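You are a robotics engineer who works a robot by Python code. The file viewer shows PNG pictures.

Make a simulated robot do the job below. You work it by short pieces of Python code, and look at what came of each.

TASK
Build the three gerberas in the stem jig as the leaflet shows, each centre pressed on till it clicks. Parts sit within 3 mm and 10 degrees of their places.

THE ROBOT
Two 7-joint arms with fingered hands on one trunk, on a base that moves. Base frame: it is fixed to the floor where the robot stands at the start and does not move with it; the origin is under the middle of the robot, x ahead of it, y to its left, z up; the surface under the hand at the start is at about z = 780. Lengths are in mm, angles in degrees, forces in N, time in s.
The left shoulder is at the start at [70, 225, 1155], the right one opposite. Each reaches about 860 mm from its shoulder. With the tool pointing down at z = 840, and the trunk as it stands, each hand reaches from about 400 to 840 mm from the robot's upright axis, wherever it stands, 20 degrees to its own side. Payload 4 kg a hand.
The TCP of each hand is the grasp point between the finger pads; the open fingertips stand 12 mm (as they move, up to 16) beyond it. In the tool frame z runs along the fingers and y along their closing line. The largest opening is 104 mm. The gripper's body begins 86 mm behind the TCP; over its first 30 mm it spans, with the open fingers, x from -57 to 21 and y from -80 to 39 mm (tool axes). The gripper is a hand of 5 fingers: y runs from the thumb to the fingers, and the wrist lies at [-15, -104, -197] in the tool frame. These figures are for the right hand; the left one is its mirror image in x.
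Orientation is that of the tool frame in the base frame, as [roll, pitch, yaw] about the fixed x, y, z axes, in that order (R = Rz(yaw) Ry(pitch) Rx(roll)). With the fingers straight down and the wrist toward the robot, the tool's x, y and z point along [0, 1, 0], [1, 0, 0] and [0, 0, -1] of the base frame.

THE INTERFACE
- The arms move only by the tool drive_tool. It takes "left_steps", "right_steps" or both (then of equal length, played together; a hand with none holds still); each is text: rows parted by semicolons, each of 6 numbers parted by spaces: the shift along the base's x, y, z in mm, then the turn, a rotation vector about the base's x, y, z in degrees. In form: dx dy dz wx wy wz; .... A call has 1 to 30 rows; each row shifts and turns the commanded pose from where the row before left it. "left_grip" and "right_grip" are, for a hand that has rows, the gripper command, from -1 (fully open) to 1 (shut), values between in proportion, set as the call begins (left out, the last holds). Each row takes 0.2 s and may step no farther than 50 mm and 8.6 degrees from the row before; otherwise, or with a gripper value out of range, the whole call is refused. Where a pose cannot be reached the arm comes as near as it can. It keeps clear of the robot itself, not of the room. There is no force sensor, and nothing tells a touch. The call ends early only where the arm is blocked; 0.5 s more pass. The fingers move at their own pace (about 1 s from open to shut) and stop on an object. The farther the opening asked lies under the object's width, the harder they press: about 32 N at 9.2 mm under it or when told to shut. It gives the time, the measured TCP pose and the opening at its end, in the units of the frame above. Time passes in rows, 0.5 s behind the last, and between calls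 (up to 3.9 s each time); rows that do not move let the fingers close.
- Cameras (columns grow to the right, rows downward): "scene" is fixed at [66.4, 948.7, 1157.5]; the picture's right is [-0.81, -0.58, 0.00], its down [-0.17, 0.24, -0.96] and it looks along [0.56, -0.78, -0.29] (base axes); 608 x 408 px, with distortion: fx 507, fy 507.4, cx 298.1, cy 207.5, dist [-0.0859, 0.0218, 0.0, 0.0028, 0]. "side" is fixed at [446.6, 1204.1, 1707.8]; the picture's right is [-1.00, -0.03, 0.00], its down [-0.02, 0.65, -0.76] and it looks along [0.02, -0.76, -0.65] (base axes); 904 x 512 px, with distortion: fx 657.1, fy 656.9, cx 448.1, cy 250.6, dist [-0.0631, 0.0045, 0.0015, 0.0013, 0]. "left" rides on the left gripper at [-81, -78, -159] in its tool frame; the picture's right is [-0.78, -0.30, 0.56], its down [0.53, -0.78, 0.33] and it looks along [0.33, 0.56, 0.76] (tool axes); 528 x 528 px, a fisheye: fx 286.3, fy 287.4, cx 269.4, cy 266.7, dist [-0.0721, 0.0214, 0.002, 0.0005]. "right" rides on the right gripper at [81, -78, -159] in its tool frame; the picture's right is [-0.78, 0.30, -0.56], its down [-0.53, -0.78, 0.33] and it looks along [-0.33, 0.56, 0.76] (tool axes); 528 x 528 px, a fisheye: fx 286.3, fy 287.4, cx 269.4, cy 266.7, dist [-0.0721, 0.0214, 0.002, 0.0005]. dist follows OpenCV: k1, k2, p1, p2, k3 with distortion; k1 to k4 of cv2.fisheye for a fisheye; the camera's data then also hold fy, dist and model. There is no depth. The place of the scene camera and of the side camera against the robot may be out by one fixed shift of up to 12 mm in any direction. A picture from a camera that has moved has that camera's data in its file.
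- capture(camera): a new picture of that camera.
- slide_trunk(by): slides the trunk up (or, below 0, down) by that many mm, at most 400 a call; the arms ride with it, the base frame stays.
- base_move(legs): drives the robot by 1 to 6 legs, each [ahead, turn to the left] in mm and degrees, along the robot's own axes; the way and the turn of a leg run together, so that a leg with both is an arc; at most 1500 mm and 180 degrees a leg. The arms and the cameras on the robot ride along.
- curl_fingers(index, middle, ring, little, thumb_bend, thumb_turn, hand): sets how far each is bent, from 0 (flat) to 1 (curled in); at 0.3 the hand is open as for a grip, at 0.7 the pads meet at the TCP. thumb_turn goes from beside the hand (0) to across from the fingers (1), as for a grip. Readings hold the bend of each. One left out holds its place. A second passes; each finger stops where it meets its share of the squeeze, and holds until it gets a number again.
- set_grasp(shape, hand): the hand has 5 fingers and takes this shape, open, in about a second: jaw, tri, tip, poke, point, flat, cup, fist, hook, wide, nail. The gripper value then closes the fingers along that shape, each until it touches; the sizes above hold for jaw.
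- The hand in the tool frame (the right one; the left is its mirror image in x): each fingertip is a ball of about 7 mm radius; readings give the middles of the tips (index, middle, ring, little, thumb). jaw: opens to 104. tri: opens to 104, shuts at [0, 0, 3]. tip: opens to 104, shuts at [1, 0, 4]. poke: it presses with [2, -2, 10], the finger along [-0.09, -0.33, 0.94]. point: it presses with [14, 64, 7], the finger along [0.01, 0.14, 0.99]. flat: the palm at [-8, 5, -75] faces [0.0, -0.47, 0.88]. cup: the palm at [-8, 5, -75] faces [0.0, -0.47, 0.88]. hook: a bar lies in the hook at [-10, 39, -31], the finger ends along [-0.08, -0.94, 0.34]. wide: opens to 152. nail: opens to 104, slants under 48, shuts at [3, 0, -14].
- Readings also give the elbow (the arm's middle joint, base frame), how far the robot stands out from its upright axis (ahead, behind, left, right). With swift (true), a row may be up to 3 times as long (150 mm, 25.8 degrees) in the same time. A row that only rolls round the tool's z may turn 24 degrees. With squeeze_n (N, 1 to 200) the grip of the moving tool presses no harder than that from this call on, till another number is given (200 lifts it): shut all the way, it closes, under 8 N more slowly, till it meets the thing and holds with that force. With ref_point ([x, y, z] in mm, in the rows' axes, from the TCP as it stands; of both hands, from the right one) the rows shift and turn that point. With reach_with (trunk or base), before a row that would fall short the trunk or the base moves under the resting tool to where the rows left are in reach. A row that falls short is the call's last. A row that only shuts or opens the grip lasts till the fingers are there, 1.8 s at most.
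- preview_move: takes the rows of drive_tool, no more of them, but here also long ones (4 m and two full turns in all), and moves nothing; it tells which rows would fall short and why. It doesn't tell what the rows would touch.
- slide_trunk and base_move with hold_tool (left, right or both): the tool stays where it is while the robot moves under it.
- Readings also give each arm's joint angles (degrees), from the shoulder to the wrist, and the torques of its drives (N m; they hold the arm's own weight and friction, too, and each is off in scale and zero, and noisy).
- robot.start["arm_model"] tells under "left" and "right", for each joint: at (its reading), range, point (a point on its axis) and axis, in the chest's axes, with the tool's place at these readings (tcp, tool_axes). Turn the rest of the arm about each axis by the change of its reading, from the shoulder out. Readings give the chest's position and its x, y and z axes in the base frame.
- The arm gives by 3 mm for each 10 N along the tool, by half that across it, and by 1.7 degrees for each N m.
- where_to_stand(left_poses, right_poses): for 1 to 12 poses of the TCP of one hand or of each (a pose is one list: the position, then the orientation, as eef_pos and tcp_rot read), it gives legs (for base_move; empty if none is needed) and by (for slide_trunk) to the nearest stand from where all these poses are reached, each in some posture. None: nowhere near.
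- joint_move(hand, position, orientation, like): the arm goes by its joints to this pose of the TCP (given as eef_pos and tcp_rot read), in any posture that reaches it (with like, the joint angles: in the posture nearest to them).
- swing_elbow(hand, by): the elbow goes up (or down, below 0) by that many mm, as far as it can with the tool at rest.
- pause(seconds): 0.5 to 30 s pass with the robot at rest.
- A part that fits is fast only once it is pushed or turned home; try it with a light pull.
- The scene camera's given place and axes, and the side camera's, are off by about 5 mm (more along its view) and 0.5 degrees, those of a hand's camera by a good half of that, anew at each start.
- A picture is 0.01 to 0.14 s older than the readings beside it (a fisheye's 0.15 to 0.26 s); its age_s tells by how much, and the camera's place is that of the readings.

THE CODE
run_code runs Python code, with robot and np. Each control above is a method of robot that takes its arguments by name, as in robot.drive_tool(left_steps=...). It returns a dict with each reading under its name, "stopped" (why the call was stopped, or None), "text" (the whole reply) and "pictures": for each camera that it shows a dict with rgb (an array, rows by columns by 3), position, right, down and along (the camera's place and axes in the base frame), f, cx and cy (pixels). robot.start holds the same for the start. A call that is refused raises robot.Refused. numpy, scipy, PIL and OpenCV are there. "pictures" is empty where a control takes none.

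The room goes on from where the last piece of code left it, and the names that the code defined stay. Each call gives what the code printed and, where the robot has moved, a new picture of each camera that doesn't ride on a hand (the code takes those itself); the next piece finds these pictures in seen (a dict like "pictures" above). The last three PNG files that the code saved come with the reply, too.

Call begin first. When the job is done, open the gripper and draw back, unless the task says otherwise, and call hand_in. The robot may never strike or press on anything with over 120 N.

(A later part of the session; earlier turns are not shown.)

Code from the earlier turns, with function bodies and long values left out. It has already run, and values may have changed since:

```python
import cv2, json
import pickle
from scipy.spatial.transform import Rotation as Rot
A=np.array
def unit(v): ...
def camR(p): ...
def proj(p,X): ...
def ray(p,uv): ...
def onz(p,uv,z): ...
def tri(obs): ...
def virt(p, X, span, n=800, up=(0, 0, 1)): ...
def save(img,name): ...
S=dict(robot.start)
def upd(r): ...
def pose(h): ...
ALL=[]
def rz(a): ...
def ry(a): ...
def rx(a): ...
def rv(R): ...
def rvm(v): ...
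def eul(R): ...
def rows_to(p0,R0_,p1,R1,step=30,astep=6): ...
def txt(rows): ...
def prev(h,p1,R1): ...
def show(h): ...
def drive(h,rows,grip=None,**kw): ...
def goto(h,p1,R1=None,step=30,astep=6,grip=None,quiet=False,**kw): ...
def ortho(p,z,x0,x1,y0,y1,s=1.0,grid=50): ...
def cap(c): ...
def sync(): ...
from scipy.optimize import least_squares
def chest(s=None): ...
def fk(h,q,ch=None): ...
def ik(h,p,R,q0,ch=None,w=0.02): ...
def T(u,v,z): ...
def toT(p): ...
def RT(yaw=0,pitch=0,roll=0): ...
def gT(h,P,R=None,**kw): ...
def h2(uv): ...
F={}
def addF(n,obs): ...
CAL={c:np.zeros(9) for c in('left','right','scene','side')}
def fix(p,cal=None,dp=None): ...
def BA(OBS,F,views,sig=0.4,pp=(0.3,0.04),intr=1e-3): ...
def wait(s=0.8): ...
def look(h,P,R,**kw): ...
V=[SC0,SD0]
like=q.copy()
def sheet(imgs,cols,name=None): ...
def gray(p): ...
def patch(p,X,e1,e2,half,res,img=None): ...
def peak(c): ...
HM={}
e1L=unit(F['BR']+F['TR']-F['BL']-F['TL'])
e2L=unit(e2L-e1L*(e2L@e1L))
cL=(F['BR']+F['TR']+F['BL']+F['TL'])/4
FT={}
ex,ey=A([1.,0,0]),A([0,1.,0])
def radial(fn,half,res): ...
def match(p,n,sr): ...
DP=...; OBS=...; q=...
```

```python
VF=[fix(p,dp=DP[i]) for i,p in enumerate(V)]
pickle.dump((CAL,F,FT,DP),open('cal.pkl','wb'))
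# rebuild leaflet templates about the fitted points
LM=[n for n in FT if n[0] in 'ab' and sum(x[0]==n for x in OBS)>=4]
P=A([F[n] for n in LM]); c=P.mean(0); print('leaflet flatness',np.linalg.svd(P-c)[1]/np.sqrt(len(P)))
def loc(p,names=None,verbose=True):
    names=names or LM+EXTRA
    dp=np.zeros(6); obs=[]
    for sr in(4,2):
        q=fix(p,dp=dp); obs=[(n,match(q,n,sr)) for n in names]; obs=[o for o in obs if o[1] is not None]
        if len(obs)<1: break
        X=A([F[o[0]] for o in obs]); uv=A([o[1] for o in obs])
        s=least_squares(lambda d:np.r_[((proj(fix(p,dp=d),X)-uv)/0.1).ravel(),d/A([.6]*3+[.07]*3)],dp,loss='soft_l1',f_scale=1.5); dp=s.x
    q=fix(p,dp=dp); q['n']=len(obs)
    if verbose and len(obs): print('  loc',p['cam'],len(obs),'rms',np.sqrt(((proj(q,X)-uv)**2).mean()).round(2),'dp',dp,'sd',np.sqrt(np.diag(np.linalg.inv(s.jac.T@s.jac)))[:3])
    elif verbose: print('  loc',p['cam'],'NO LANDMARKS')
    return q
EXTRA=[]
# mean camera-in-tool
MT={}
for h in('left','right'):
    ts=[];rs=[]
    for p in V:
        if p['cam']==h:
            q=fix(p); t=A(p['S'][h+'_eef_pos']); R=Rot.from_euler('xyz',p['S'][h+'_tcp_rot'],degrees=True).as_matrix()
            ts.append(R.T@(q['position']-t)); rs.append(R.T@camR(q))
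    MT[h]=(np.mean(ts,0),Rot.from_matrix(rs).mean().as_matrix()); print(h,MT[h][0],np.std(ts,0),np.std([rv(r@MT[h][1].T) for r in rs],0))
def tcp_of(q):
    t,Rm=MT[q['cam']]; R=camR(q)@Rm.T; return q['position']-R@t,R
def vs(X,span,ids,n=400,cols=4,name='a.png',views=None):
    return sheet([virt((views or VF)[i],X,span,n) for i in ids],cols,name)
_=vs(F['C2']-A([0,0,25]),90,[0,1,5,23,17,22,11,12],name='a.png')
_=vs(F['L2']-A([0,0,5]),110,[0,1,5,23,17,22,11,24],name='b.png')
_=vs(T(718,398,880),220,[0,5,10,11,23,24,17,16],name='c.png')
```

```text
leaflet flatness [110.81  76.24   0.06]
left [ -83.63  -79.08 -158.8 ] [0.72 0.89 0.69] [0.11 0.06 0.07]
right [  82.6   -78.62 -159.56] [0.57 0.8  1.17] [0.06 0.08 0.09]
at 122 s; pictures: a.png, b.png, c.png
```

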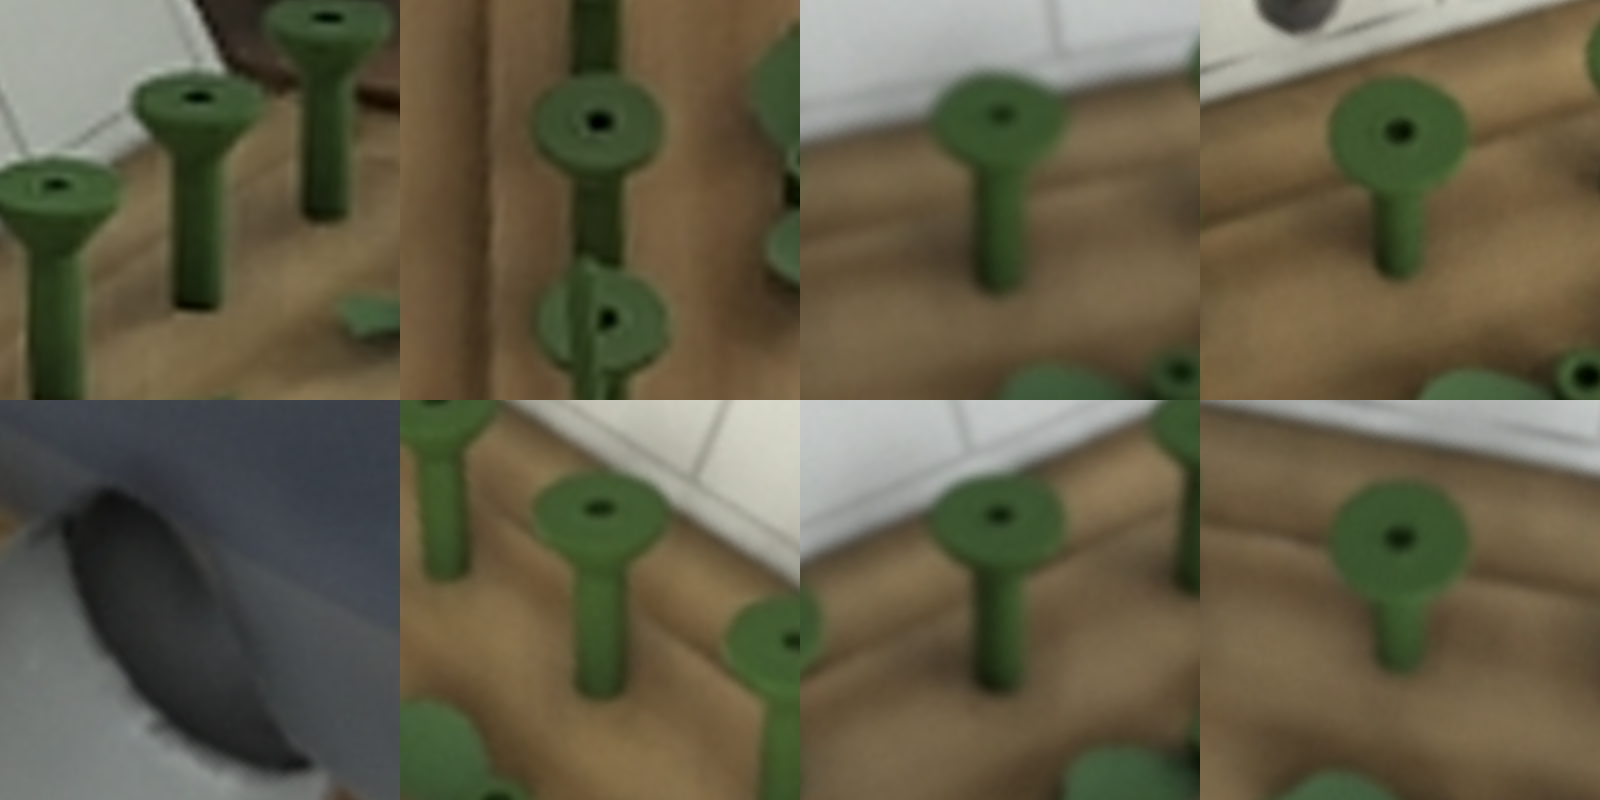

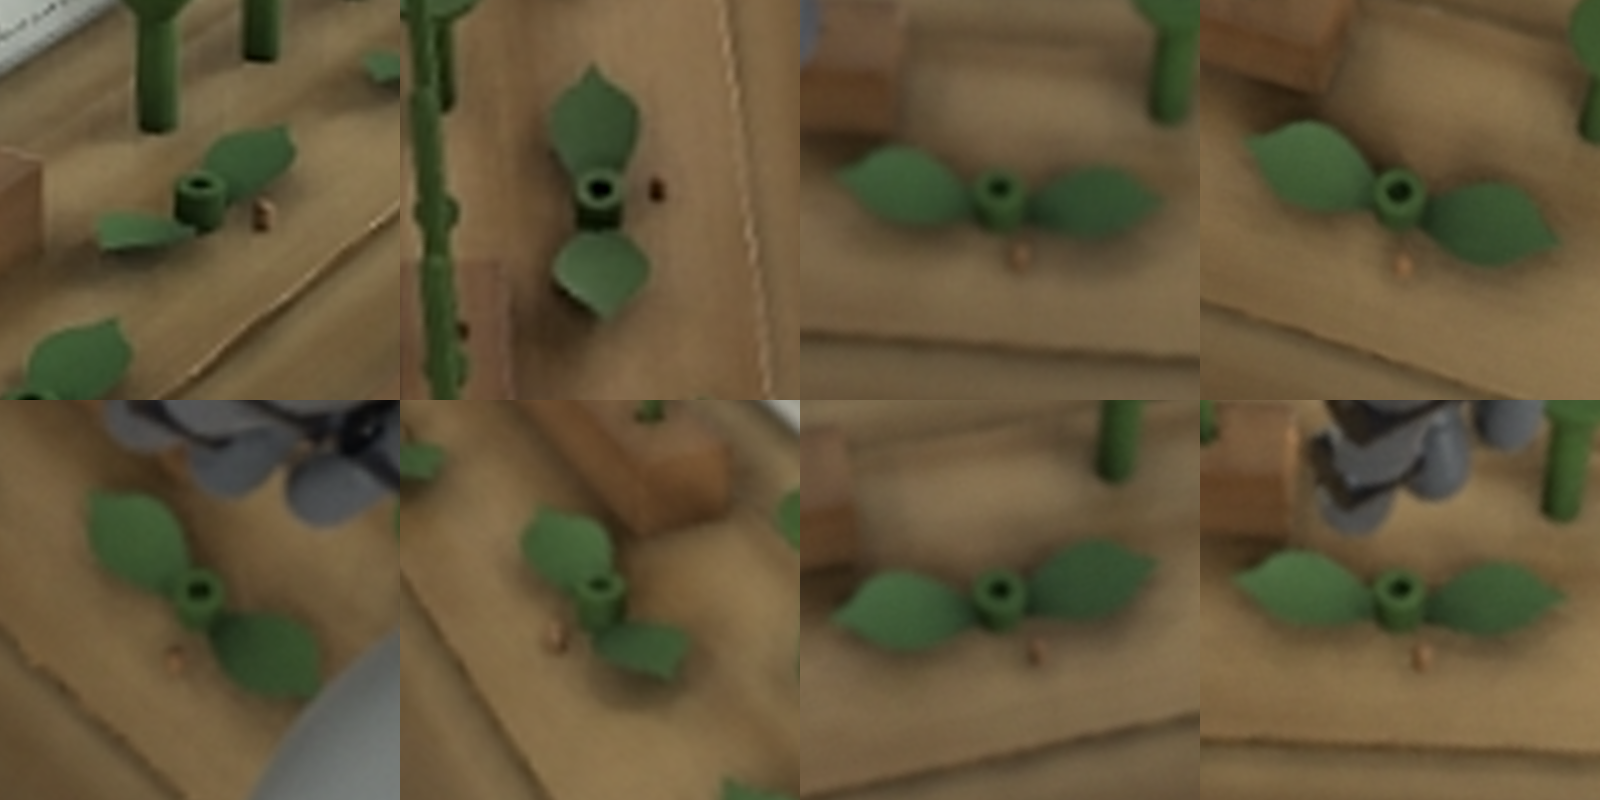

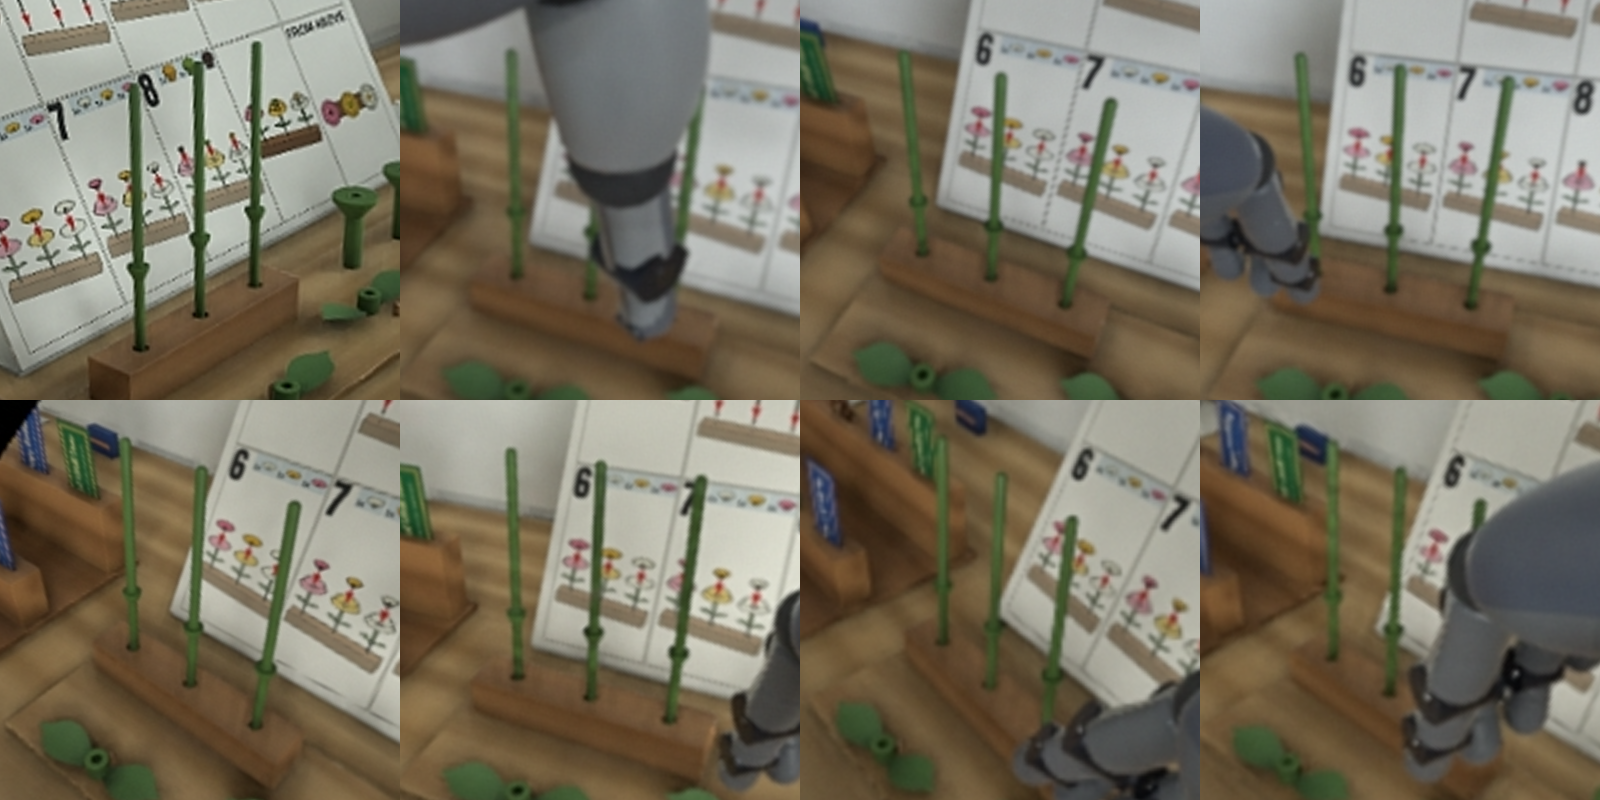

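```python
def tips(h): return A(S[h+'_fingertips'],float)
def grip(h,g,n=5,**kw):
    r=drive(h,[np.zeros(6)]*n,g,**kw); print(h,'open',S[h+'_opening'],'bend',S[h+'_bend'],'tips',tips(h).tolist()); return r
ims=[]
gT('left',(480,560,1060),RT(0))
for shp in('jaw','tri','tip','nail'):
    upd(robot.set_grasp(shape=shp,hand='left')); print(shp,tips('left').tolist(),S['left_bend'])
    for g in(0.5,0.8):
        grip('left',g); wait(.5)
    X=pose('left')[0]+A([0,0,30])
    ims.append(virt(fix(cap('scene')),X,160,400)); ims.append(virt(fix(cap('side')),X,160,400)); ims.append(virt(fix(cap('left')),X-A([0,0,20]),130,400))
    print(toT(pose('left')[0]))
_=sheet([ims[i] for i in(0,3,6,9,1,4,7,10,2,5,8,11)],4,'a.png')
```

```text
left [ 480.34  559.95 1060.2 ] err [ 0.34 -0.05  0.2 ] q [ 96.  97. -92. 136.  68. -66.  44.] elb [ 125.  759. 1236.] open 103.7 zc 1239.4
jaw [[-5.4, 58.2, 3.0], [11.3, 59.4, 3.9], [27.6, 60.0, -0.1], [43.1, 57.2, -18.9], [-0.6, -59.0, 1.6]] [0.3, 0.3, 0.3, 0.3, 0.3, 0.97]
left open 26.4 bend [0.6, 0.6, 0.6, 0.6, 0.6, 1.0] tips [[-5.5, 19.4, 3.8], [10.8, 19.6, 4.2], [27.5, 20.5, 0.3], [42.1, 21.6, -11.6], [0.4, -19.8, 3.1]]
left open 7.9 bend [0.65, 0.66, 0.66, 0.66, 0.67, 1.0] tips [[-5.6, 12.8, 3.7], [10.7, 11.8, 4.1], [26.5, 12.7, 0.1], [43.1, 14.9, -11.6], [1.0, -13.0, 3.1]]
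[ 480.94  560.32 1061.1 ]
tri [[-9.1, 56.3, 3.3], [9.2, 58.2, 4.7], [25.5, -7.9, -49.6], [35.4, -8.5, -60.1], [0.3, -58.7, 1.8]] [0.31, 0.31, 0.92, 0.95, 0.33, 0.97]
left open 25.1 bend [0.6, 0.6, 0.95, 0.96, 0.6, 1.0] tips [[-9.6, 20.6, 4.1], [9.1, 19.7, 4.3], [24.7, -7.3, -54.8], [35.2, -8.0, -62.5], [-0.1, -20.6, 3.3]]
left open 9.5 bend [0.65, 0.66, 0.95, 0.96, 0.66, 1.0] tips [[-8.7, 12.3, 4.3], [10.0, 11.9, 3.4], [24.7, -7.3, -54.8], [37.3, -9.2, -60.5], [-0.5, -12.9, 3.6]]
[ 480.94  560.32 1061.1 ]
tip [[0.8, 56.8, 3.8], [9.1, -5.1, -43.1], [24.7, -7.3, -54.8], [37.3, -7.9, -60.6], [-0.1, -59.3, 2.2]] [0.31, 0.91, 0.95, 0.96, 0.33, 0.98]
left open 22.7 bend [0.6, 0.93, 0.95, 0.96, 0.61, 1.0] tips [[0.1, 19.1, 3.6], [8.4, -4.2, -47.1], [24.7, -7.3, -54.8], [36.2, -8.6, -62.2], [0.5, -21.2, 3.0]]
left open 11.5 bend [0.65, 0.93, 0.95, 0.96, 0.65, 1.0] tips [[-1.4, 11.8, 3.9], [8.4, -4.2, -47.1], [24.7, -7.3, -54.8], [37.3, -8.3, -61.6], [0.4, -13.8, 2.5]]
[ 480.94  560.32 1061.1 ]
nail [[-0.4, 57.5, 3.5], [8.4, -4.2, -47.1], [24.7, -7.3, -54.8], [37.3, -8.3, -61.6], [0.5, -59.4, 1.6]] [0.31, 0.93, 0.95, 0.96, 0.31, 0.97]
left open 26.4 bend [0.71, 0.93, 0.95, 0.96, 0.5, 1.0] tips [[-2.4, 20.5, -13.3], [8.4, -4.2, -47.1], [25.2, -6.9, -55.6], [35.9, -7.8, -62.4], [-2.3, -20.4, -14.4]]
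left open 10.3 bend [0.74, 0.93, 0.95, 0.96, 0.5, 1.0] tips [[-4.6, 12.1, -13.9], [8.4, -4.2, -47.1], [24.8, -7.6, -55.2], [35.9, -7.8, -62.4], [-3.0, -13.3, -15.2]]
[ 480.94  560.32 1061.1 ]
at 147 s; pictures: scene, side, a.png
```

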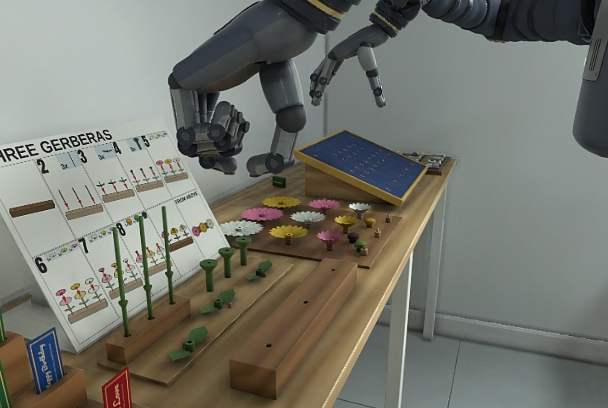

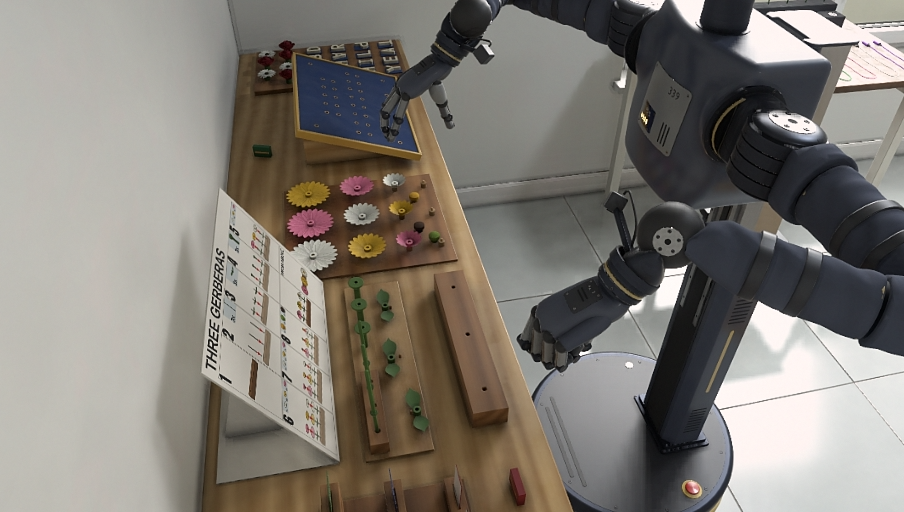

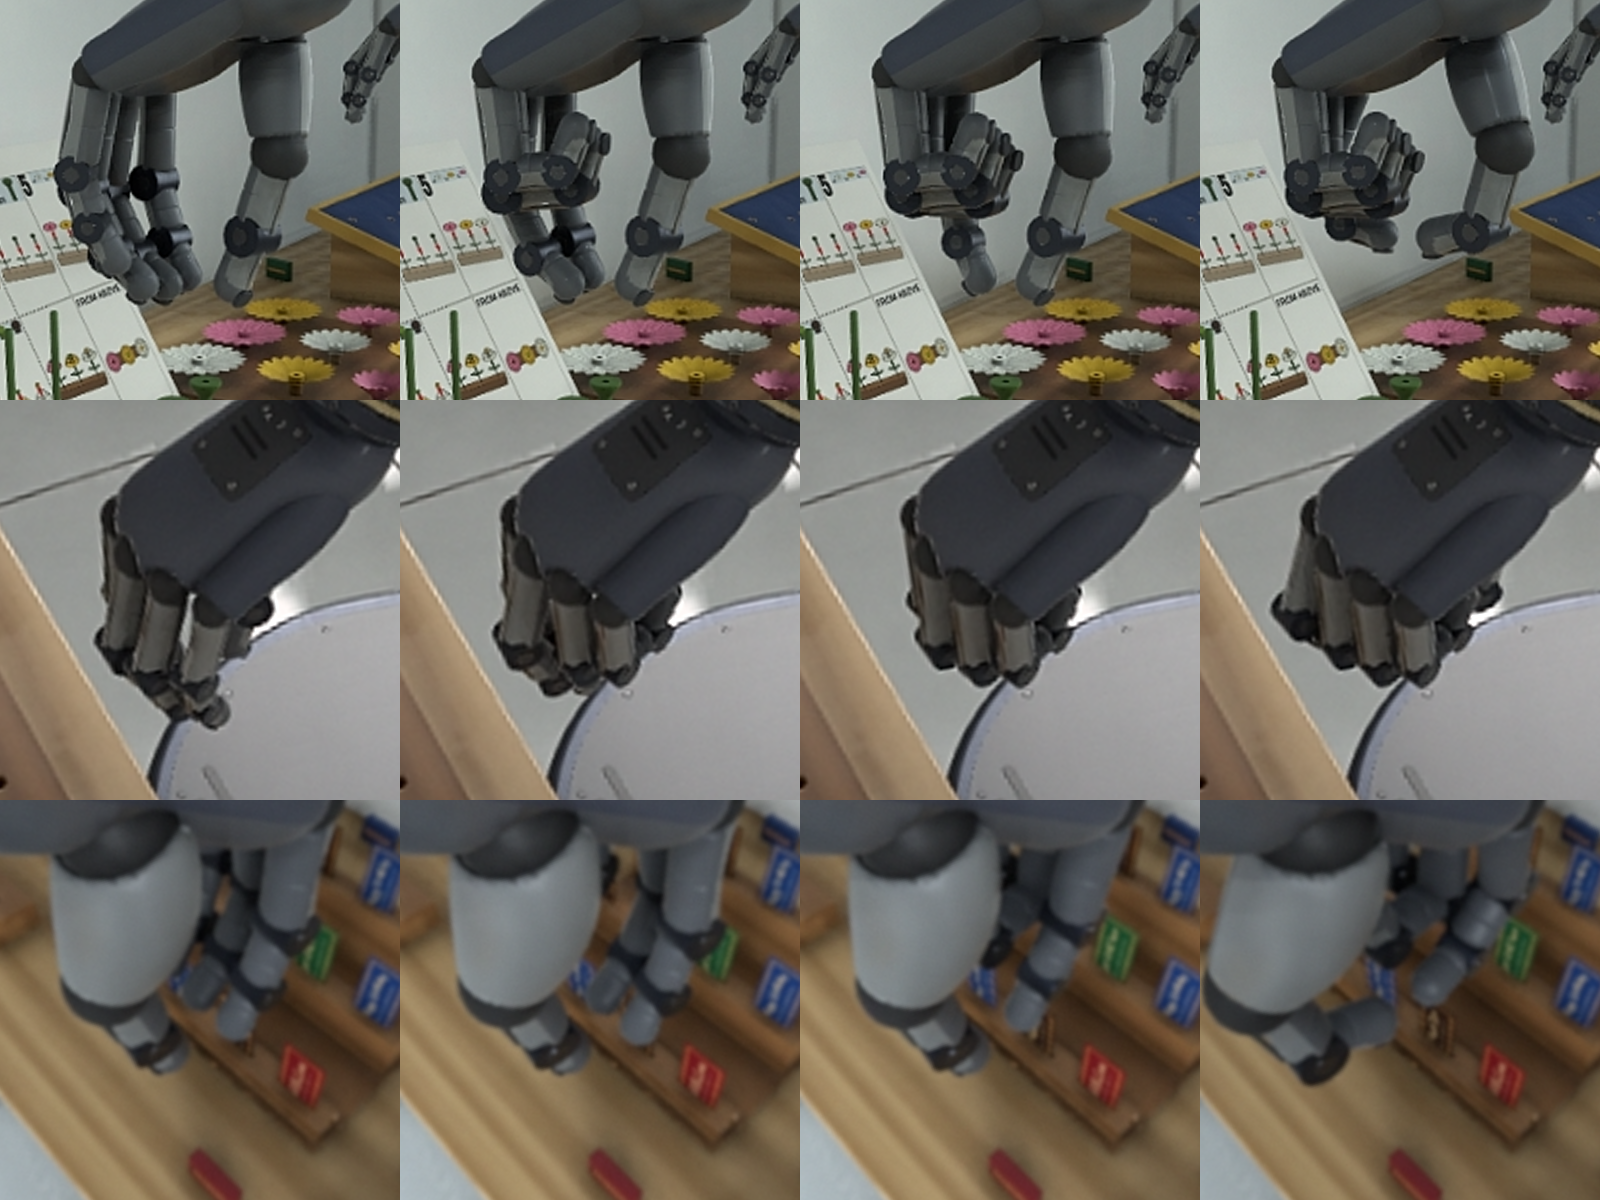

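```python
from scipy.ndimage import gaussian_filter1d, map_coordinates
def frgb(p):
    if 'frgb' not in p: p['frgb']=p['rgb'].astype(np.float32)
    return p['frgb']
def samp(p,P):
    m=proj(p,P).astype(np.float32); sh=m.shape[:-1]; m=m.reshape(-1,sh[-1],2)
    return cv2.remap(frgb(p),m[...,0],m[...,1],cv2.INTER_CUBIC).reshape(sh+(3,))
def inimg(p,X):
    u,v=proj(p,X); H,W=p['rgb'].shape[:2]
    return 4<u<W-4 and 4<v<H-4 and (p['model']!='fisheye' or np.hypot(u-p['cx'],v-p['cy'])<285) and (X-p['position'])@p['along']>0
def subpk(g,a,lo,hi):
    idx=np.where((a>=lo)&(a<=hi))[0]; i=idx[g[idx].argmax()]
    if i in(idx[0],idx[-1]): return None,0
    return a[i]+(a[1]-a[0])*.5*(g[i-1]-g[i+1])/(g[i-1]-2*g[i]+g[i+1]),g[i]
def isgreen(c): return c[1]>c[0]*1.12 and c[1]>c[2]*1.25
def rod_obs(p,P0,P1,r,ss,sr):
    d=unit(P1-P0); out=[]
    for s in ss:
        X=P0+d*s
        if not inimg(p,X): continue
        v=unit(X-p['position']); n=unit(np.cross(d,v)); a=np.arange(-r-sr-3,r+sr+3.01,.15)
        pr=samp(p,X+a[None,:,None]*n+np.linspace(-2,2,5)[:,None,None]*d).mean(0)
        w=np.linalg.norm(X-p['position'])/p['f']
        # colour measure that is flat on wood/white shading
        g=np.linalg.norm(gaussian_filter1d(pr,max(1,.35*w/.15),axis=0,order=1),axis=1)
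        gr=pr[:,1]-pr[:,0]
        k=np.convolve(gr,np.ones(int(2*r/.15)),'same'); mid=np.abs(a)<=sr; c0=a[mid][k[mid].argmax()]
        l,gl=subpk(g,a,c0-r-1.2-.3*w,c0-r+1.2+.3*w); h,gh=subpk(g,a,c0+r-1.2-.3*w,c0+r+1.2+.3*w)
        if l is None or h is None: continue
        c=(l+h)/2
        if not isgreen(pr[np.abs(a-c).argmin()]) or abs(h-l-2*r)>1+.3*w: continue
        out.append((X+n*c,n,w,h-l,s))
    return out
def fit_rod(views,P0,P1,r=3.,ss=None,srs=(6,2.5,1.5),verbose=True,prior=None):
    # P0,P1 keep their z; returns refined points on the axis
    P0=A(P0,float);P1=A(P1,float); L=np.linalg.norm(P1-P0)
    if ss is None: ss=np.arange(6,L-5,4.)
    for sr in srs:
        O=[rod_obs(p,P0,P1,r,ss,sr) for p in views]; o=sum(O,[])
        Xo=A([x[0] for x in o]); N=A([x[1] for x in o]); W=A([x[2] for x in o]); t=A([x[4] for x in o])[:,None]/L
        def res(x):
            a=P0+np.r_[x[:2],0]; b=P1+np.r_[x[2:],0]; return ((a+(b-a)*t-Xo)*N).sum(1)
        s=least_squares(lambda x:np.r_[res(x)/(.12*W+.03),x/10],np.zeros(4),loss='cauchy',f_scale=1.5)
        e=res(s.x); P0=P0+np.r_[s.x[:2],0]; P1=P1+np.r_[s.x[2:],0]
    if verbose:
        k=0;t_=[]
        for p,oo in zip(views,O):
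            if oo: t_.append('%s n%d %+.2f w%.1f'%(p['cam'],len(oo),np.median(e[k:k+len(oo)]),np.median([x[3] for x in oo])))
            k+=len(oo)
        print('  rod',toT(P0),toT(P1),'|','; '.join(t_))
    return P0,P1
def rod_end(views,P0,P1,r=3.,sr=8):
    # distance beyond P1 of the end of the rod (flat end assumed)
    d=unit(P1-P0); o=[]
    for p in views:
        if not inimg(p,P1): continue
        v=unit(P1-p['position']); cs=abs(v@d); a=np.arange(-sr-5,sr+8,.15); n=unit(np.cross(d,v))
        pr=samp(p,P1+a[None,:,None]*d+np.linspace(-.7,.7,3)[:,None,None]*n).mean(0)
        g=np.linalg.norm(gaussian_filter1d(pr,3,axis=0,order=1),axis=1)
        e,gg=subpk(g,a,-sr,sr+4)
        if e is not None and isgreen(pr[np.abs(a-(e-4)).argmin()]): o.append((p['cam'],round(e,2),round(cs/np.sqrt(1-cs*cs),2)))
    return o
ST={}
for k in'123':
    ST[k]=fit_rod([VF[i] for i in(0,1,2,4,9,10,11,13,14,15,17,23,24)],F['B'+k]+A([-1,3,4]),F['S'+k]+A([-1,3,3]))
    print(rod_end([VF[i] for i in(0,2,4,10,11,14,15,17,23,24)],*ST[k]))
```

```text
rod [714.4  452.4  811.99] [718.9  447.79 956.29] | scene n27 +0.01 w5.6; side n17 +0.10 w5.5; left n22 -0.05 w6.3; left n10 -0.15 w6.0; left n30 +0.12 w6.1; left n30 +0.05 w6.2; left n24 -0.06 w6.1; right n23 -0.02 w6.4; right n23 +0.00 w6.3; right n27 +0.11 w6.0; right n17 +0.07 w5.7; right n29 +0.03 w6.1; right n31 -0.10 w5.9
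[('scene', np.float64(2.77), np.float64(0.27)), ('left', np.float64(3.11), np.float64(0.54)), ('left', np.float64(2.64), np.float64(0.4)), ('right', np.float64(2.64), np.float64(0.43)), ('right', np.float64(2.65), np.float64(0.33)), ('right', np.float64(-0.42), np.float64(0.51)), ('right', np.float64(3.04), np.float64(0.44)), ('right', np.float64(2.45), np.float64(0.32))]
  rod [714.75 402.66 812.62] [718.8  397.83 955.71] | scene n30 +0.01 w5.4; side n17 +0.31 w6.9; left n20 +0.07 w5.4; left n13 -0.06 w5.5; left n27 -0.03 w6.0; left n29 +0.07 w5.4; left n28 -0.09 w5.6; right n27 -0.12 w6.0; right n27 +0.01 w6.2; right n30 +0.02 w6.1; right n25 +0.06 w6.3; right n29 +0.00 w5.8; right n30 +0.03 w5.5
[('scene', np.float64(3.17), np.float64(0.26)), ('left', np.float64(3.34), np.float64(0.61)), ('left', np.float64(2.7), np.float64(0.43)), ('right', np.float64(3.42), np.float64(0.48)), ('right', np.float64(3.37), np.float64(0.36)), ('right', np.float64(3.46), np.float64(0.58)), ('right', np.float64(3.78), np.float64(0.5)), ('right', np.float64(3.22), np.float64(0.35))]
  rod [714.64 352.55 812.39] [719.06 347.95 956.72] | scene n25 -0.04 w5.6; side n14 -0.60 w6.7; left n27 -0.06 w5.5; left n26 -0.02 w5.5; left n28 -0.15 w5.6; left n27 +0.04 w5.4; left n30 -0.06 w5.5; right n31 -0.06 w5.8; right n29 -0.01 w5.7; right n29 +0.06 w5.8; right n28 +0.01 w5.8; right n28 +0.07 w5.6; right n29 +0.03 w5.7
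[('scene', np.float64(2.2), np.float64(0.24)), ('left', np.float64(1.79), np.float64(0.53)), ('left', np.float64(2.31), np.float64(0.87)), ('left', np.float64(2.15), np.float64(0.63)), ('left', np.float64(1.72), np.float64(0.42)), ('right', np.float64(2.09), np.float64(0.51)), ('right', np.float64(2.46), np.float64(0.38)), ('right', np.float64(2.36), np.float64(0.64)), ('right', np.float64(2.53), np.float64(0.55)), ('right', np.float64(2.08), np.float64(0.35))]
at 147 s; pictures: none, as the robot has not moved
```

```python
upd(robot.set_grasp(shape='tip',hand='left')); grip('left',0.55)
sync(); gT('left',(620,380,1020),RT(0))
def meas(h,w=.6,verbose=False):
    if w: wait(w)
    q=loc(cap(h),verbose=verbose); p,R=tcp_of(q); return q,p,R
q,pa,Ra=meas('left',verbose=True); print(toT(pa),toT(pose('left')[0]),rv(Ra@RT(0).T))
for d in[(0,0,0),(0,0,0),(.5,0,0),(.5,0,0),(-.5,0,0),(-.5,0,0),(0,.3,0),(0,.3,0),(0,-.3,0),(0,-.3,0),(0,0,-5),(0,0,-5),(0,0,-20),(0,0,20),(0,0,10)]:
    drive('left',[np.r_[T(*d),0,0,0]]); q,pb,Rb=meas('left'); print(d,toT(pb-pa),'rot',rv(Rb@Ra.T),'read-cam',toT(pose('left')[0]-pb),q['n']); pa,Ra=pb,Rb
```

```text
left open 22.3 bend [0.6, 0.93, 0.95, 0.96, 0.61, 1.0] tips [[1.0, 18.2, 3.8], [8.4, -4.2, -47.1], [24.8, -7.6, -55.2], [35.9, -8.4, -61.2], [0.6, -19.6, 3.3]]
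left [ 619.57  380.17 1020.  ] err [-0.43  0.17  0.  ] q [ 93.  51. -96. 116.  54. -72.  73.] elb [ 370.  666. 1243.] open 22.3 zc 1235.1
  loc left 38 rms 0.04 dp [ 0.08 -0.06  0.62 -0.02 -0.09  0.1 ] sd [0.3  0.28 0.17]
[ 619.38  379.51 1020.16] [ 619.62  379.96 1019.8 ] [ 0.16 -0.07  0.02]
(0, 0, 0) [0.   0.11 0.08] rot [0.   0.01 0.02] read-cam [ 0.38  0.09 -0.54] 38
(0, 0, 0) [-0.04 -0.05 -0.02] rot [ 0. -0.  0.] read-cam [ 0.42  0.14 -0.52] 38
(0.5, 0, 0) [-0.01 -0.02  0.  ] rot [0. 0. 0.] read-cam [ 0.43  0.16 -0.53] 38
(0.5, 0, 0) [ 1.07  0.36 -0.29] rot [ 0.01 -0.03  0.  ] read-cam [ 1.18  0.08 -0.24] 38
(-0.5, 0, 0) [-0.65 -0.24  0.94] rot [-0.02  0.02 -0.03] read-cam [ 0.19  1.23 -0.08] 38
(-0.5, 0, 0) [ 0.01  0.02 -0.03] rot [-0.  0.  0.] read-cam [ 0.19  1.21 -0.05] 38
(0, 0.3, 0) [-0.41  0.2   0.03] rot [-0.03  0.06 -0.01] read-cam [-0.19 -0.14 -0.19] 38
(0, 0.3, 0) [-0.34  0.62 -0.37] rot [ 0.02 -0.05  0.01] read-cam [ 0.46  0.09 -0.21] 38
(0, -0.3, 0) [0.02 0.12 0.03] rot [0.   0.   0.02] read-cam [ 0.55  0.04 -0.25] 38
(0, -0.3, 0) [-0.41 -1.11 -0.32] rot [-0.01 -0.03 -0.03] read-cam [-1.38 -0.03 -0.23] 38
(0, 0, -5) [ 0.37 -0.26 -4.48] rot [0.01 0.04 0.03] read-cam [ 0.7   0.56 -0.05] 38
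(0, 0, -5) [ 0.33  0.38 -5.23] rot [-0.    0.03  0.  ] read-cam [ 0.18 -0.19 -0.52] 38
(0, 0, -20) [  0.24  -0.2  -19.87] rot [ 0.01 -0.07 -0.01] read-cam [ 0.04 -0.01 -0.65] 37
(0, 0, 20) [ 0.4   0.33 19.84] rot [-0.    0.04 -0.01] read-cam [0.14 0.46 0.21] 38
(0, 0, 10) [-0.68 -0.52 10.39] rot [-0.02  0.03 -0.01] read-cam [ 1.17 -0.96  0.22] 38
at 170 s; pictures: scene, side
```

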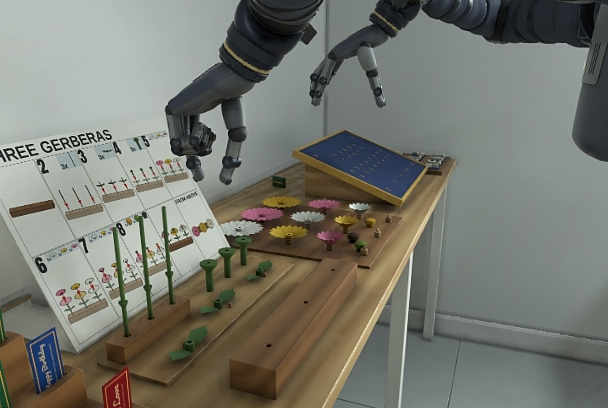

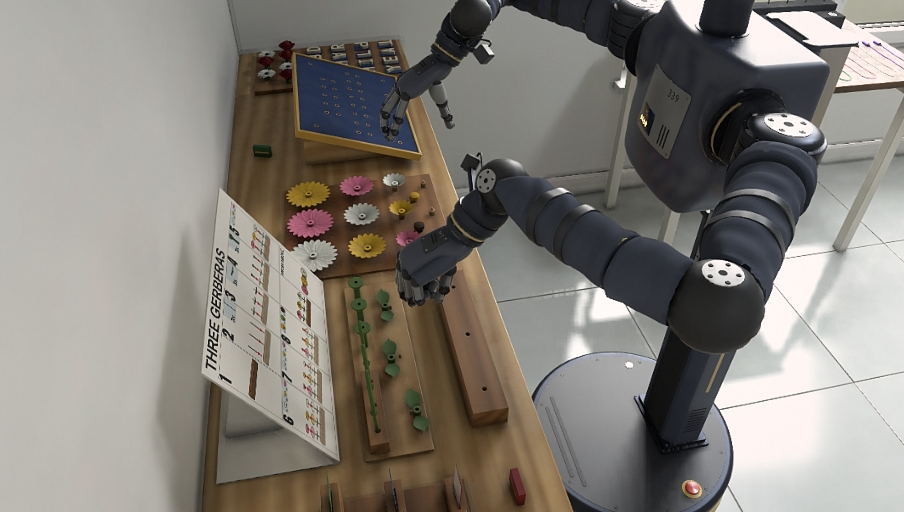

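```python
TEST=[p for p in ALL[-16:]]
# automatic extra landmarks on horizontal planes
def add_plane(prefix,rf,c,e1,e2,half,res,ph,n,maskfn=None,thr=.85,q=0.05,mind=3):
    im,_=patch(rf,c,e1,e2,half,res*2); N=int(round(half/res/2)); im=cv2.GaussianBlur(im,(0,0),1.2)
    a=np.arange(-N,N+1)*res*2; P=c+a[None,:,None]*e1+a[:,None,None]*e2
    uv=proj(rf,P); ok=(np.hypot(uv[...,0]-rf['cx'],uv[...,1]-rf['cy'])<265)&(uv.min(-1)>12)&(uv.max(-1)<515)
    ui=np.clip(uv.round().astype(int),0,527); ok&=cv2.dilate(HM[rf['cam']],np.ones((15,15),np.uint8))[ui[...,1],ui[...,0]]==0
    if maskfn: ok&=maskfn(toT(P))
    pts=cv2.goodFeaturesToTrack(im,n,q,ph*mind/res/4,mask=ok.astype(np.uint8),blockSize=int(ph/res/2)|1)
    out=[]
    for k,(x,y) in enumerate(pts[:,0] if pts is not None else []):
        X=P[int(y),int(x)]; t,o=patch(rf,X,e1,e2,ph,res)
        if o: F[f'{prefix}{k}']=X; FT[f'{prefix}{k}']=(t,e1,e2,ph,res,thr); out.append(f'{prefix}{k}')
    return out
eu,ev=T(1,0,0),T(0,1,0)
save(ortho(VF[16],0,-400,700,-400,1600,.5,200),'a.png')
save(ortho(VF[25],780,250,900,100,1000,1.3,100),'b.png')
save(ortho(VF[21],783,400,950,-300,300,1.6,100),'c.png')
EXTRA=['J1','J2','J3','C1','C2','C3','L1','L2','L3','Wl','Ym','Wm','Ps','Ys']
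pa=None
for p,d in zip(TEST,[0,(0,0,0),(0,0,0),(.5,0,0),(.5,0,0),(-.5,0,0),(-.5,0,0),(0,.3,0),(0,.3,0),(0,-.3,0),(0,-.3,0),(0,0,-5),(0,0,-5),(0,0,-20),(0,0,20),(0,0,10)]):
    q=loc(p,verbose=pa is None); pb,Rb=tcp_of(q)
    if pa is None: pa=pb
    print(d,toT(pb-pa),rv(Rb@RT(0).T),q['n'])
```

```text
loc left 47 rms 0.06 dp [ 0.21  0.05  0.8   0.01 -0.1   0.09] sd [0.21 0.22 0.11]
0 [0. 0. 0.] [ 0.17 -0.1   0.02] 47
(0, 0, 0) [-0.    0.14  0.03] [ 0.17 -0.09  0.03] 47
(0, 0, 0) [-0.01  0.15 -0.01] [ 0.17 -0.09  0.02] 47
(0.5, 0, 0) [-0.01  0.16 -0.02] [ 0.17 -0.09  0.02] 47
(0.5, 0, 0) [ 1.02  0.55 -0.27] [ 0.17 -0.12  0.02] 47
(-0.5, 0, 0) [0.28 0.1  0.73] [ 0.17 -0.09  0.03] 47
(-0.5, 0, 0) [0.3  0.14 0.66] [ 0.17 -0.09  0.03] 47
(0, 0.3, 0) [-0.13  0.32  0.55] [ 0.15 -0.06  0.02] 47
(0, 0.3, 0) [-0.32  1.13  0.22] [ 0.16 -0.09 -0.01] 47
(0, -0.3, 0) [-0.33  1.21  0.25] [ 0.16 -0.09  0.02] 47
(0, -0.3, 0) [-0.76  0.09 -0.05] [ 0.15 -0.12 -0.01] 47
(0, 0, -5) [-0.44 -0.14 -4.58] [ 0.16 -0.1   0.02] 47
(0, 0, -5) [-0.03  0.28 -9.72] [ 0.16 -0.05  0.02] 47
(0, 0, -20) [  0.24   0.11 -29.48] [ 0.16 -0.1  -0.  ] 46
(0, 0, 20) [ 0.58  0.29 -9.72] [ 0.17 -0.07  0.02] 47
(0, 0, 10) [-0.11 -0.1   0.5 ] [ 0.15 -0.08 -0.01] 47
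at 170 s; pictures: a.png, b.png, c.png
```

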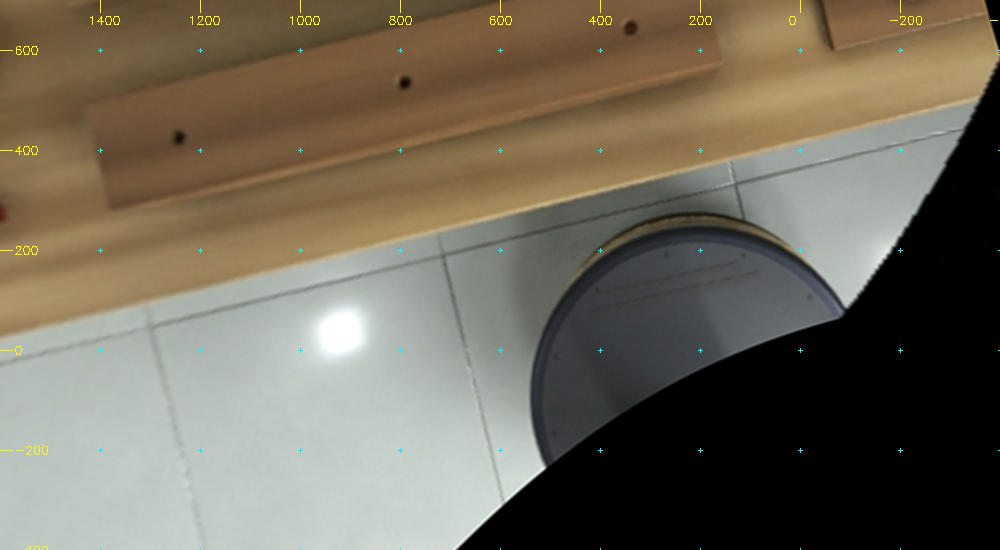

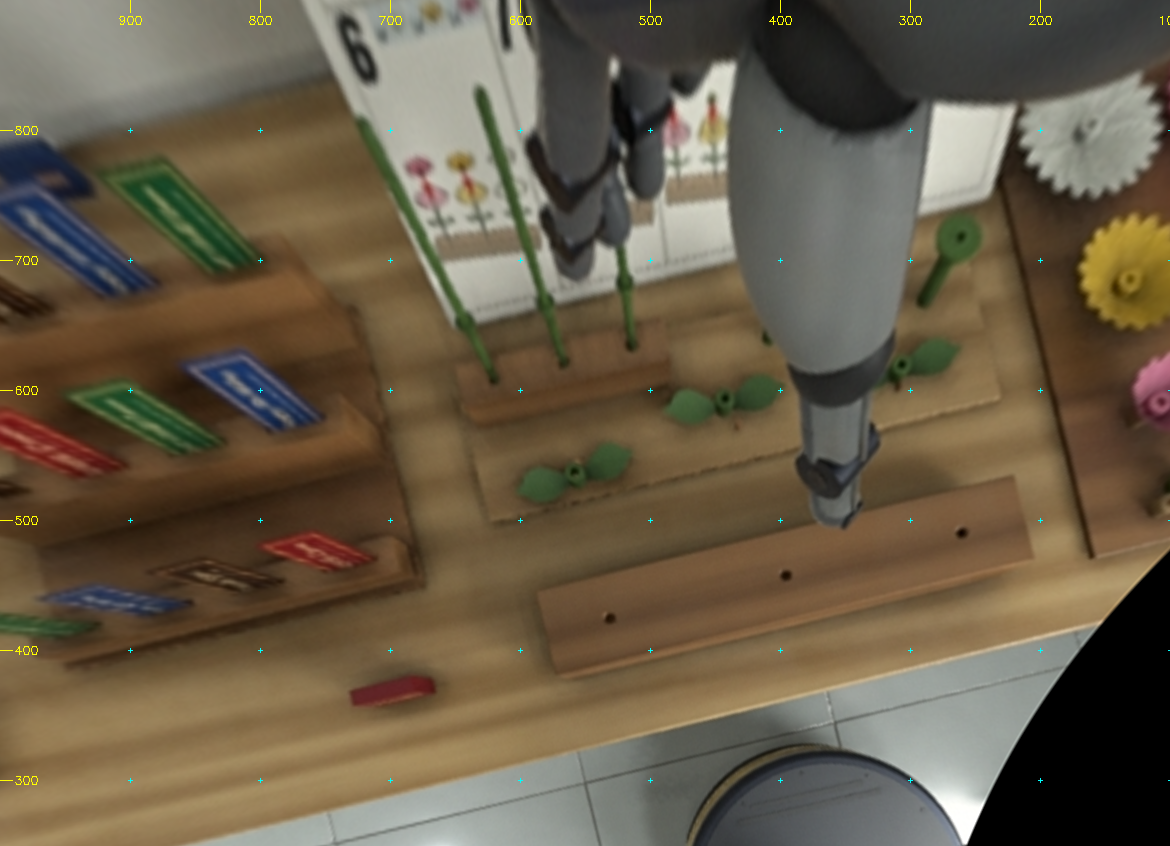

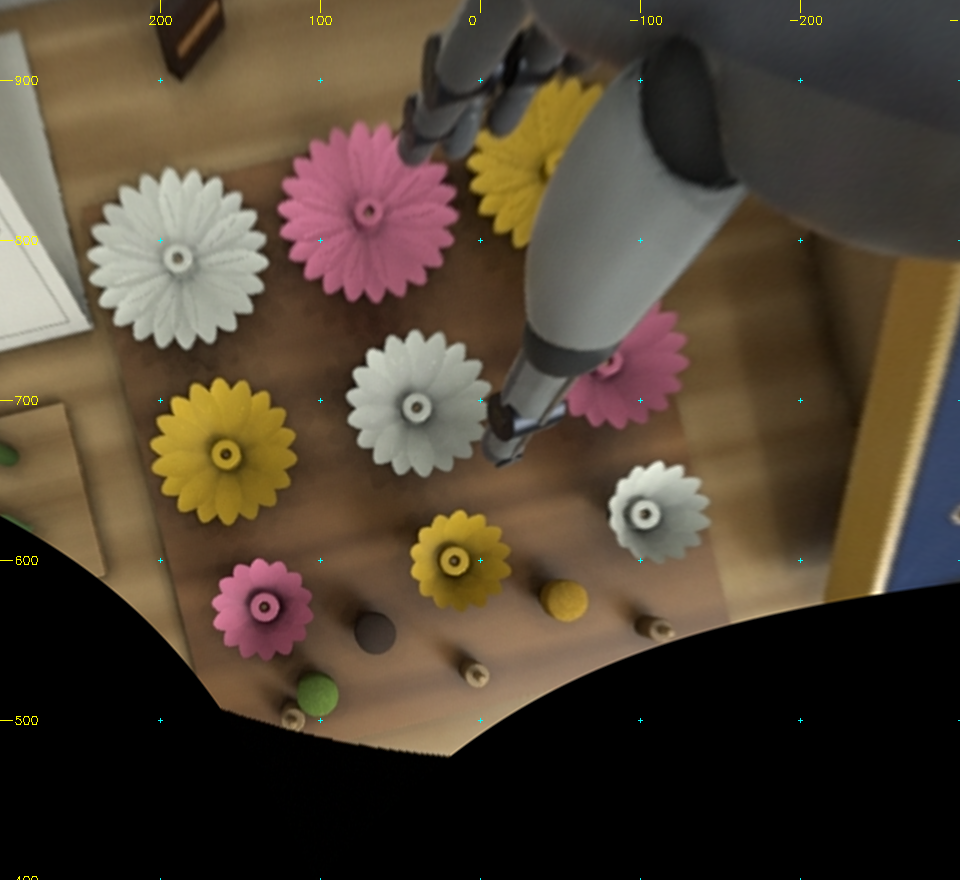

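```python
def align(a,b):
    a=unit(a);b=unit(b); c=np.cross(a,b); s=np.linalg.norm(c)
    return np.eye(3) if s<1e-9 else rvm(c/s*np.degrees(np.arctan2(s,a@b)))
EZ=A([0,0,1.])
def step(h,d=(0,0,0),w=(0,0,0),n=1,grip=None,**kw):
    return drive(h,[np.r_[A(d,float),A(w,float)]/n]*n,grip,**kw)
def servo(h,p,R,tol=.5,it=4):
    for i in range(it):
        q,pm,Rm=meas(h); e=p-pm; w=rv(R@Rm.T)
        print('  servo',toT(e),w,q['n'])
        if np.linalg.norm(e)<tol and np.linalg.norm(w)<.4: break
        if np.linalg.norm(e)>8: raise RuntimeError('big')
        if i<it-1: step(h,e,w)
    return q,pm,Rm
def axis_at(P0,P1,z): return P0+(P1-P0)*(z-P0[2])/(P1[2]-P0[2])
PIN={'left':A([0,-.5,3.5]),'right':A([0.5,-.5,3.5])}
P0,P1=ST['1']; Rg=align(EZ,P1-P0)@RT(0); G=axis_at(P0,P1,947); pg=G-Rg@PIN['left']
goto('left',pg+[0,0,35],Rg); 
q,pm,Rm=servo('left',pg+[0,0,35],Rg)
step('left',(0,0,-35),n=3)
q,pm,Rm=servo('left',pg,Rg,it=2)
print(tips('left'))
sc=fix(cap('scene')); sd=fix(cap('side')); rr=loc(cap('right'))
_=sheet([virt(p,G,80,400) for p in(q,sc,sd,rr)],4,'a.png')
```

```text
left pos [593.  605.5 984.5] err [-0.72  0.97 -0.98] rerr [ 0.07  0.03 -0.07] open 22.3
  servo [ 0.91 -1.08  0.15] [-0.12  0.19  0.1 ] 33
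  servo [ 0.05  0.28 -0.83] [-0.12  0.2   0.1 ] 34
  servo [ 0.11  0.29 -0.35] [ 0.16 -0.22 -0.39] 33
  servo [-0.29  0.28 -0.04] [-0.13  0.17  0.1 ] 34
  servo [-0.66  1.31  0.4 ] [-0.13  0.22  0.11] 29
  servo [ 0.05 -0.61 -0.25] [ 0.17 -0.21  0.1 ] 29
[[  1.   18.2   3.8]
 [  8.4  -4.2 -47.1]
 [ 24.8  -7.6 -55.2]
 [ 35.9  -8.4 -61.2]
 [  0.2 -19.3   2.7]]
  loc right 51 rms 0.08 dp [-0.65  0.36  0.22 -0.06  0.02  0.03] sd [0.27 0.24 0.15]
at 178 s; pictures: scene, side, a.png
```

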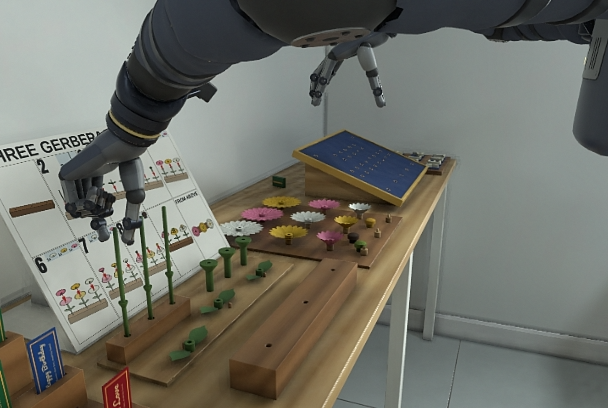

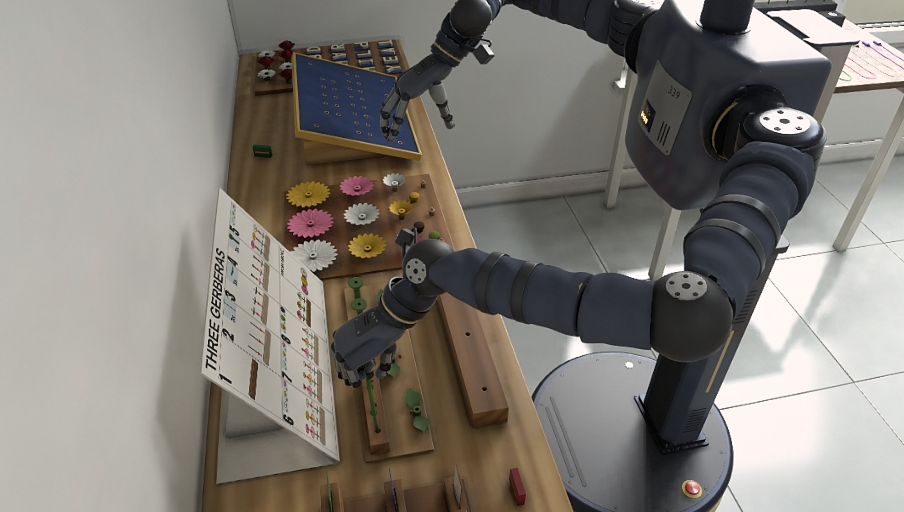

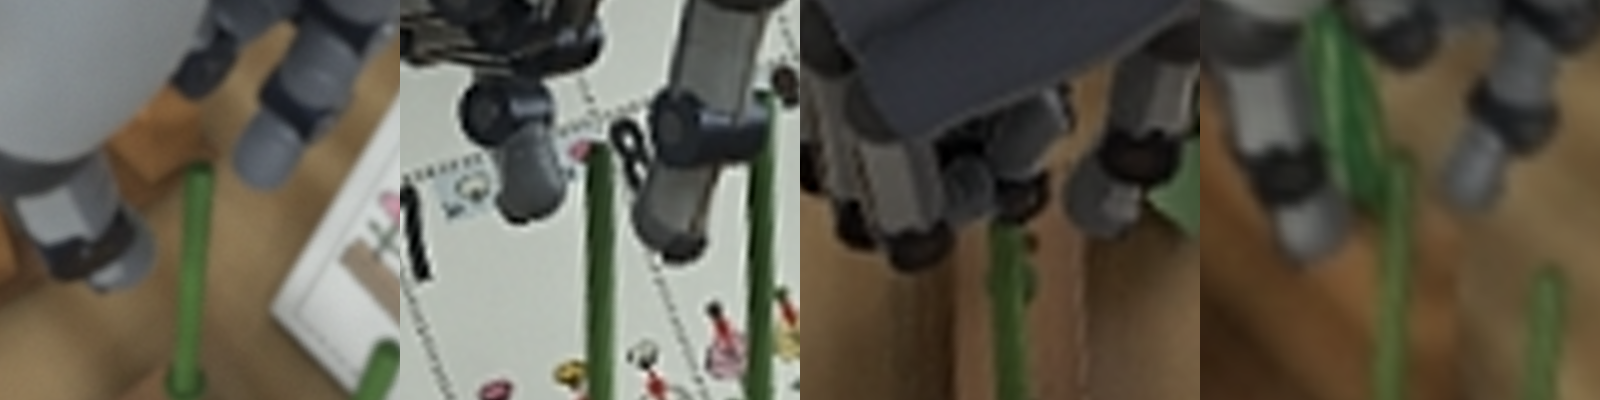

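```python
grip('left',1,n=5,squeeze_n=10)
q,pm,Rm=meas('left'); print(toT(pm))
sc=fix(cap('scene')); rr=loc(cap('right'))
a,b=fit_rod([q,sc,rr],*ST['1'])
ims=[virt(p,G,80,400) for p in(q,sc,rr)]
step('left',(0,0,50),n=5)
q,pm,Rm=meas('left'); print(toT(pm),S['left_opening'],tips('left')[[0,4]])
sc=fix(cap('scene')); rr=loc(cap('right'))
a,b=fit_rod([q,sc,rr],a+[0,0,50],b+[0,0,50])
print('in tool',Rm.T@(a-pm),Rm.T@(b-pm))
ims+=[virt(p,a-[0,0,15],100,400) for p in(q,sc,rr)]
_=sheet(ims,3,'a.png')
```

```text
left open 1.9 bend [0.7, 0.99, 1.0, 1.0, 0.67, 1.0] tips [[-1.5, 5.3, 3.7], [8.9, -2.9, -56.7], [25.6, -5.9, -63.0], [35.7, -7.6, -68.9], [-0.6, -11.1, 3.2]]
[719.21 448.55 950.64]
  loc right 51 rms 0.08 dp [-0.72  0.32  0.19 -0.07  0.02  0.03] sd [0.27 0.25 0.15]
  rod [713.05 453.11 811.99] [715.97 449.29 956.29] | left n18 -0.00 w5.9; scene n22 +0.01 w5.6; right n11 -0.02 w6.4
[ 719.25  448.29 1000.55] 2.2 [[ -0.3   4.5   4.6]
 [ -1.3 -11.5   2. ]]
  loc right 51 rms 0.08 dp [-0.6   0.32  0.04 -0.06  0.02  0.03] sd [0.27 0.24 0.15]
  rod [701.27 453.96 861.99] [ 717.18  448.51 1006.29] | left n23 +0.01 w6.1; scene n30 +0.00 w5.6; right n14 -0.10 w6.5
in tool [  1.44 -12.96 139.23] [ 0.39 -2.28 -5.66]
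at 182 s; pictures: scene, side, a.png
```

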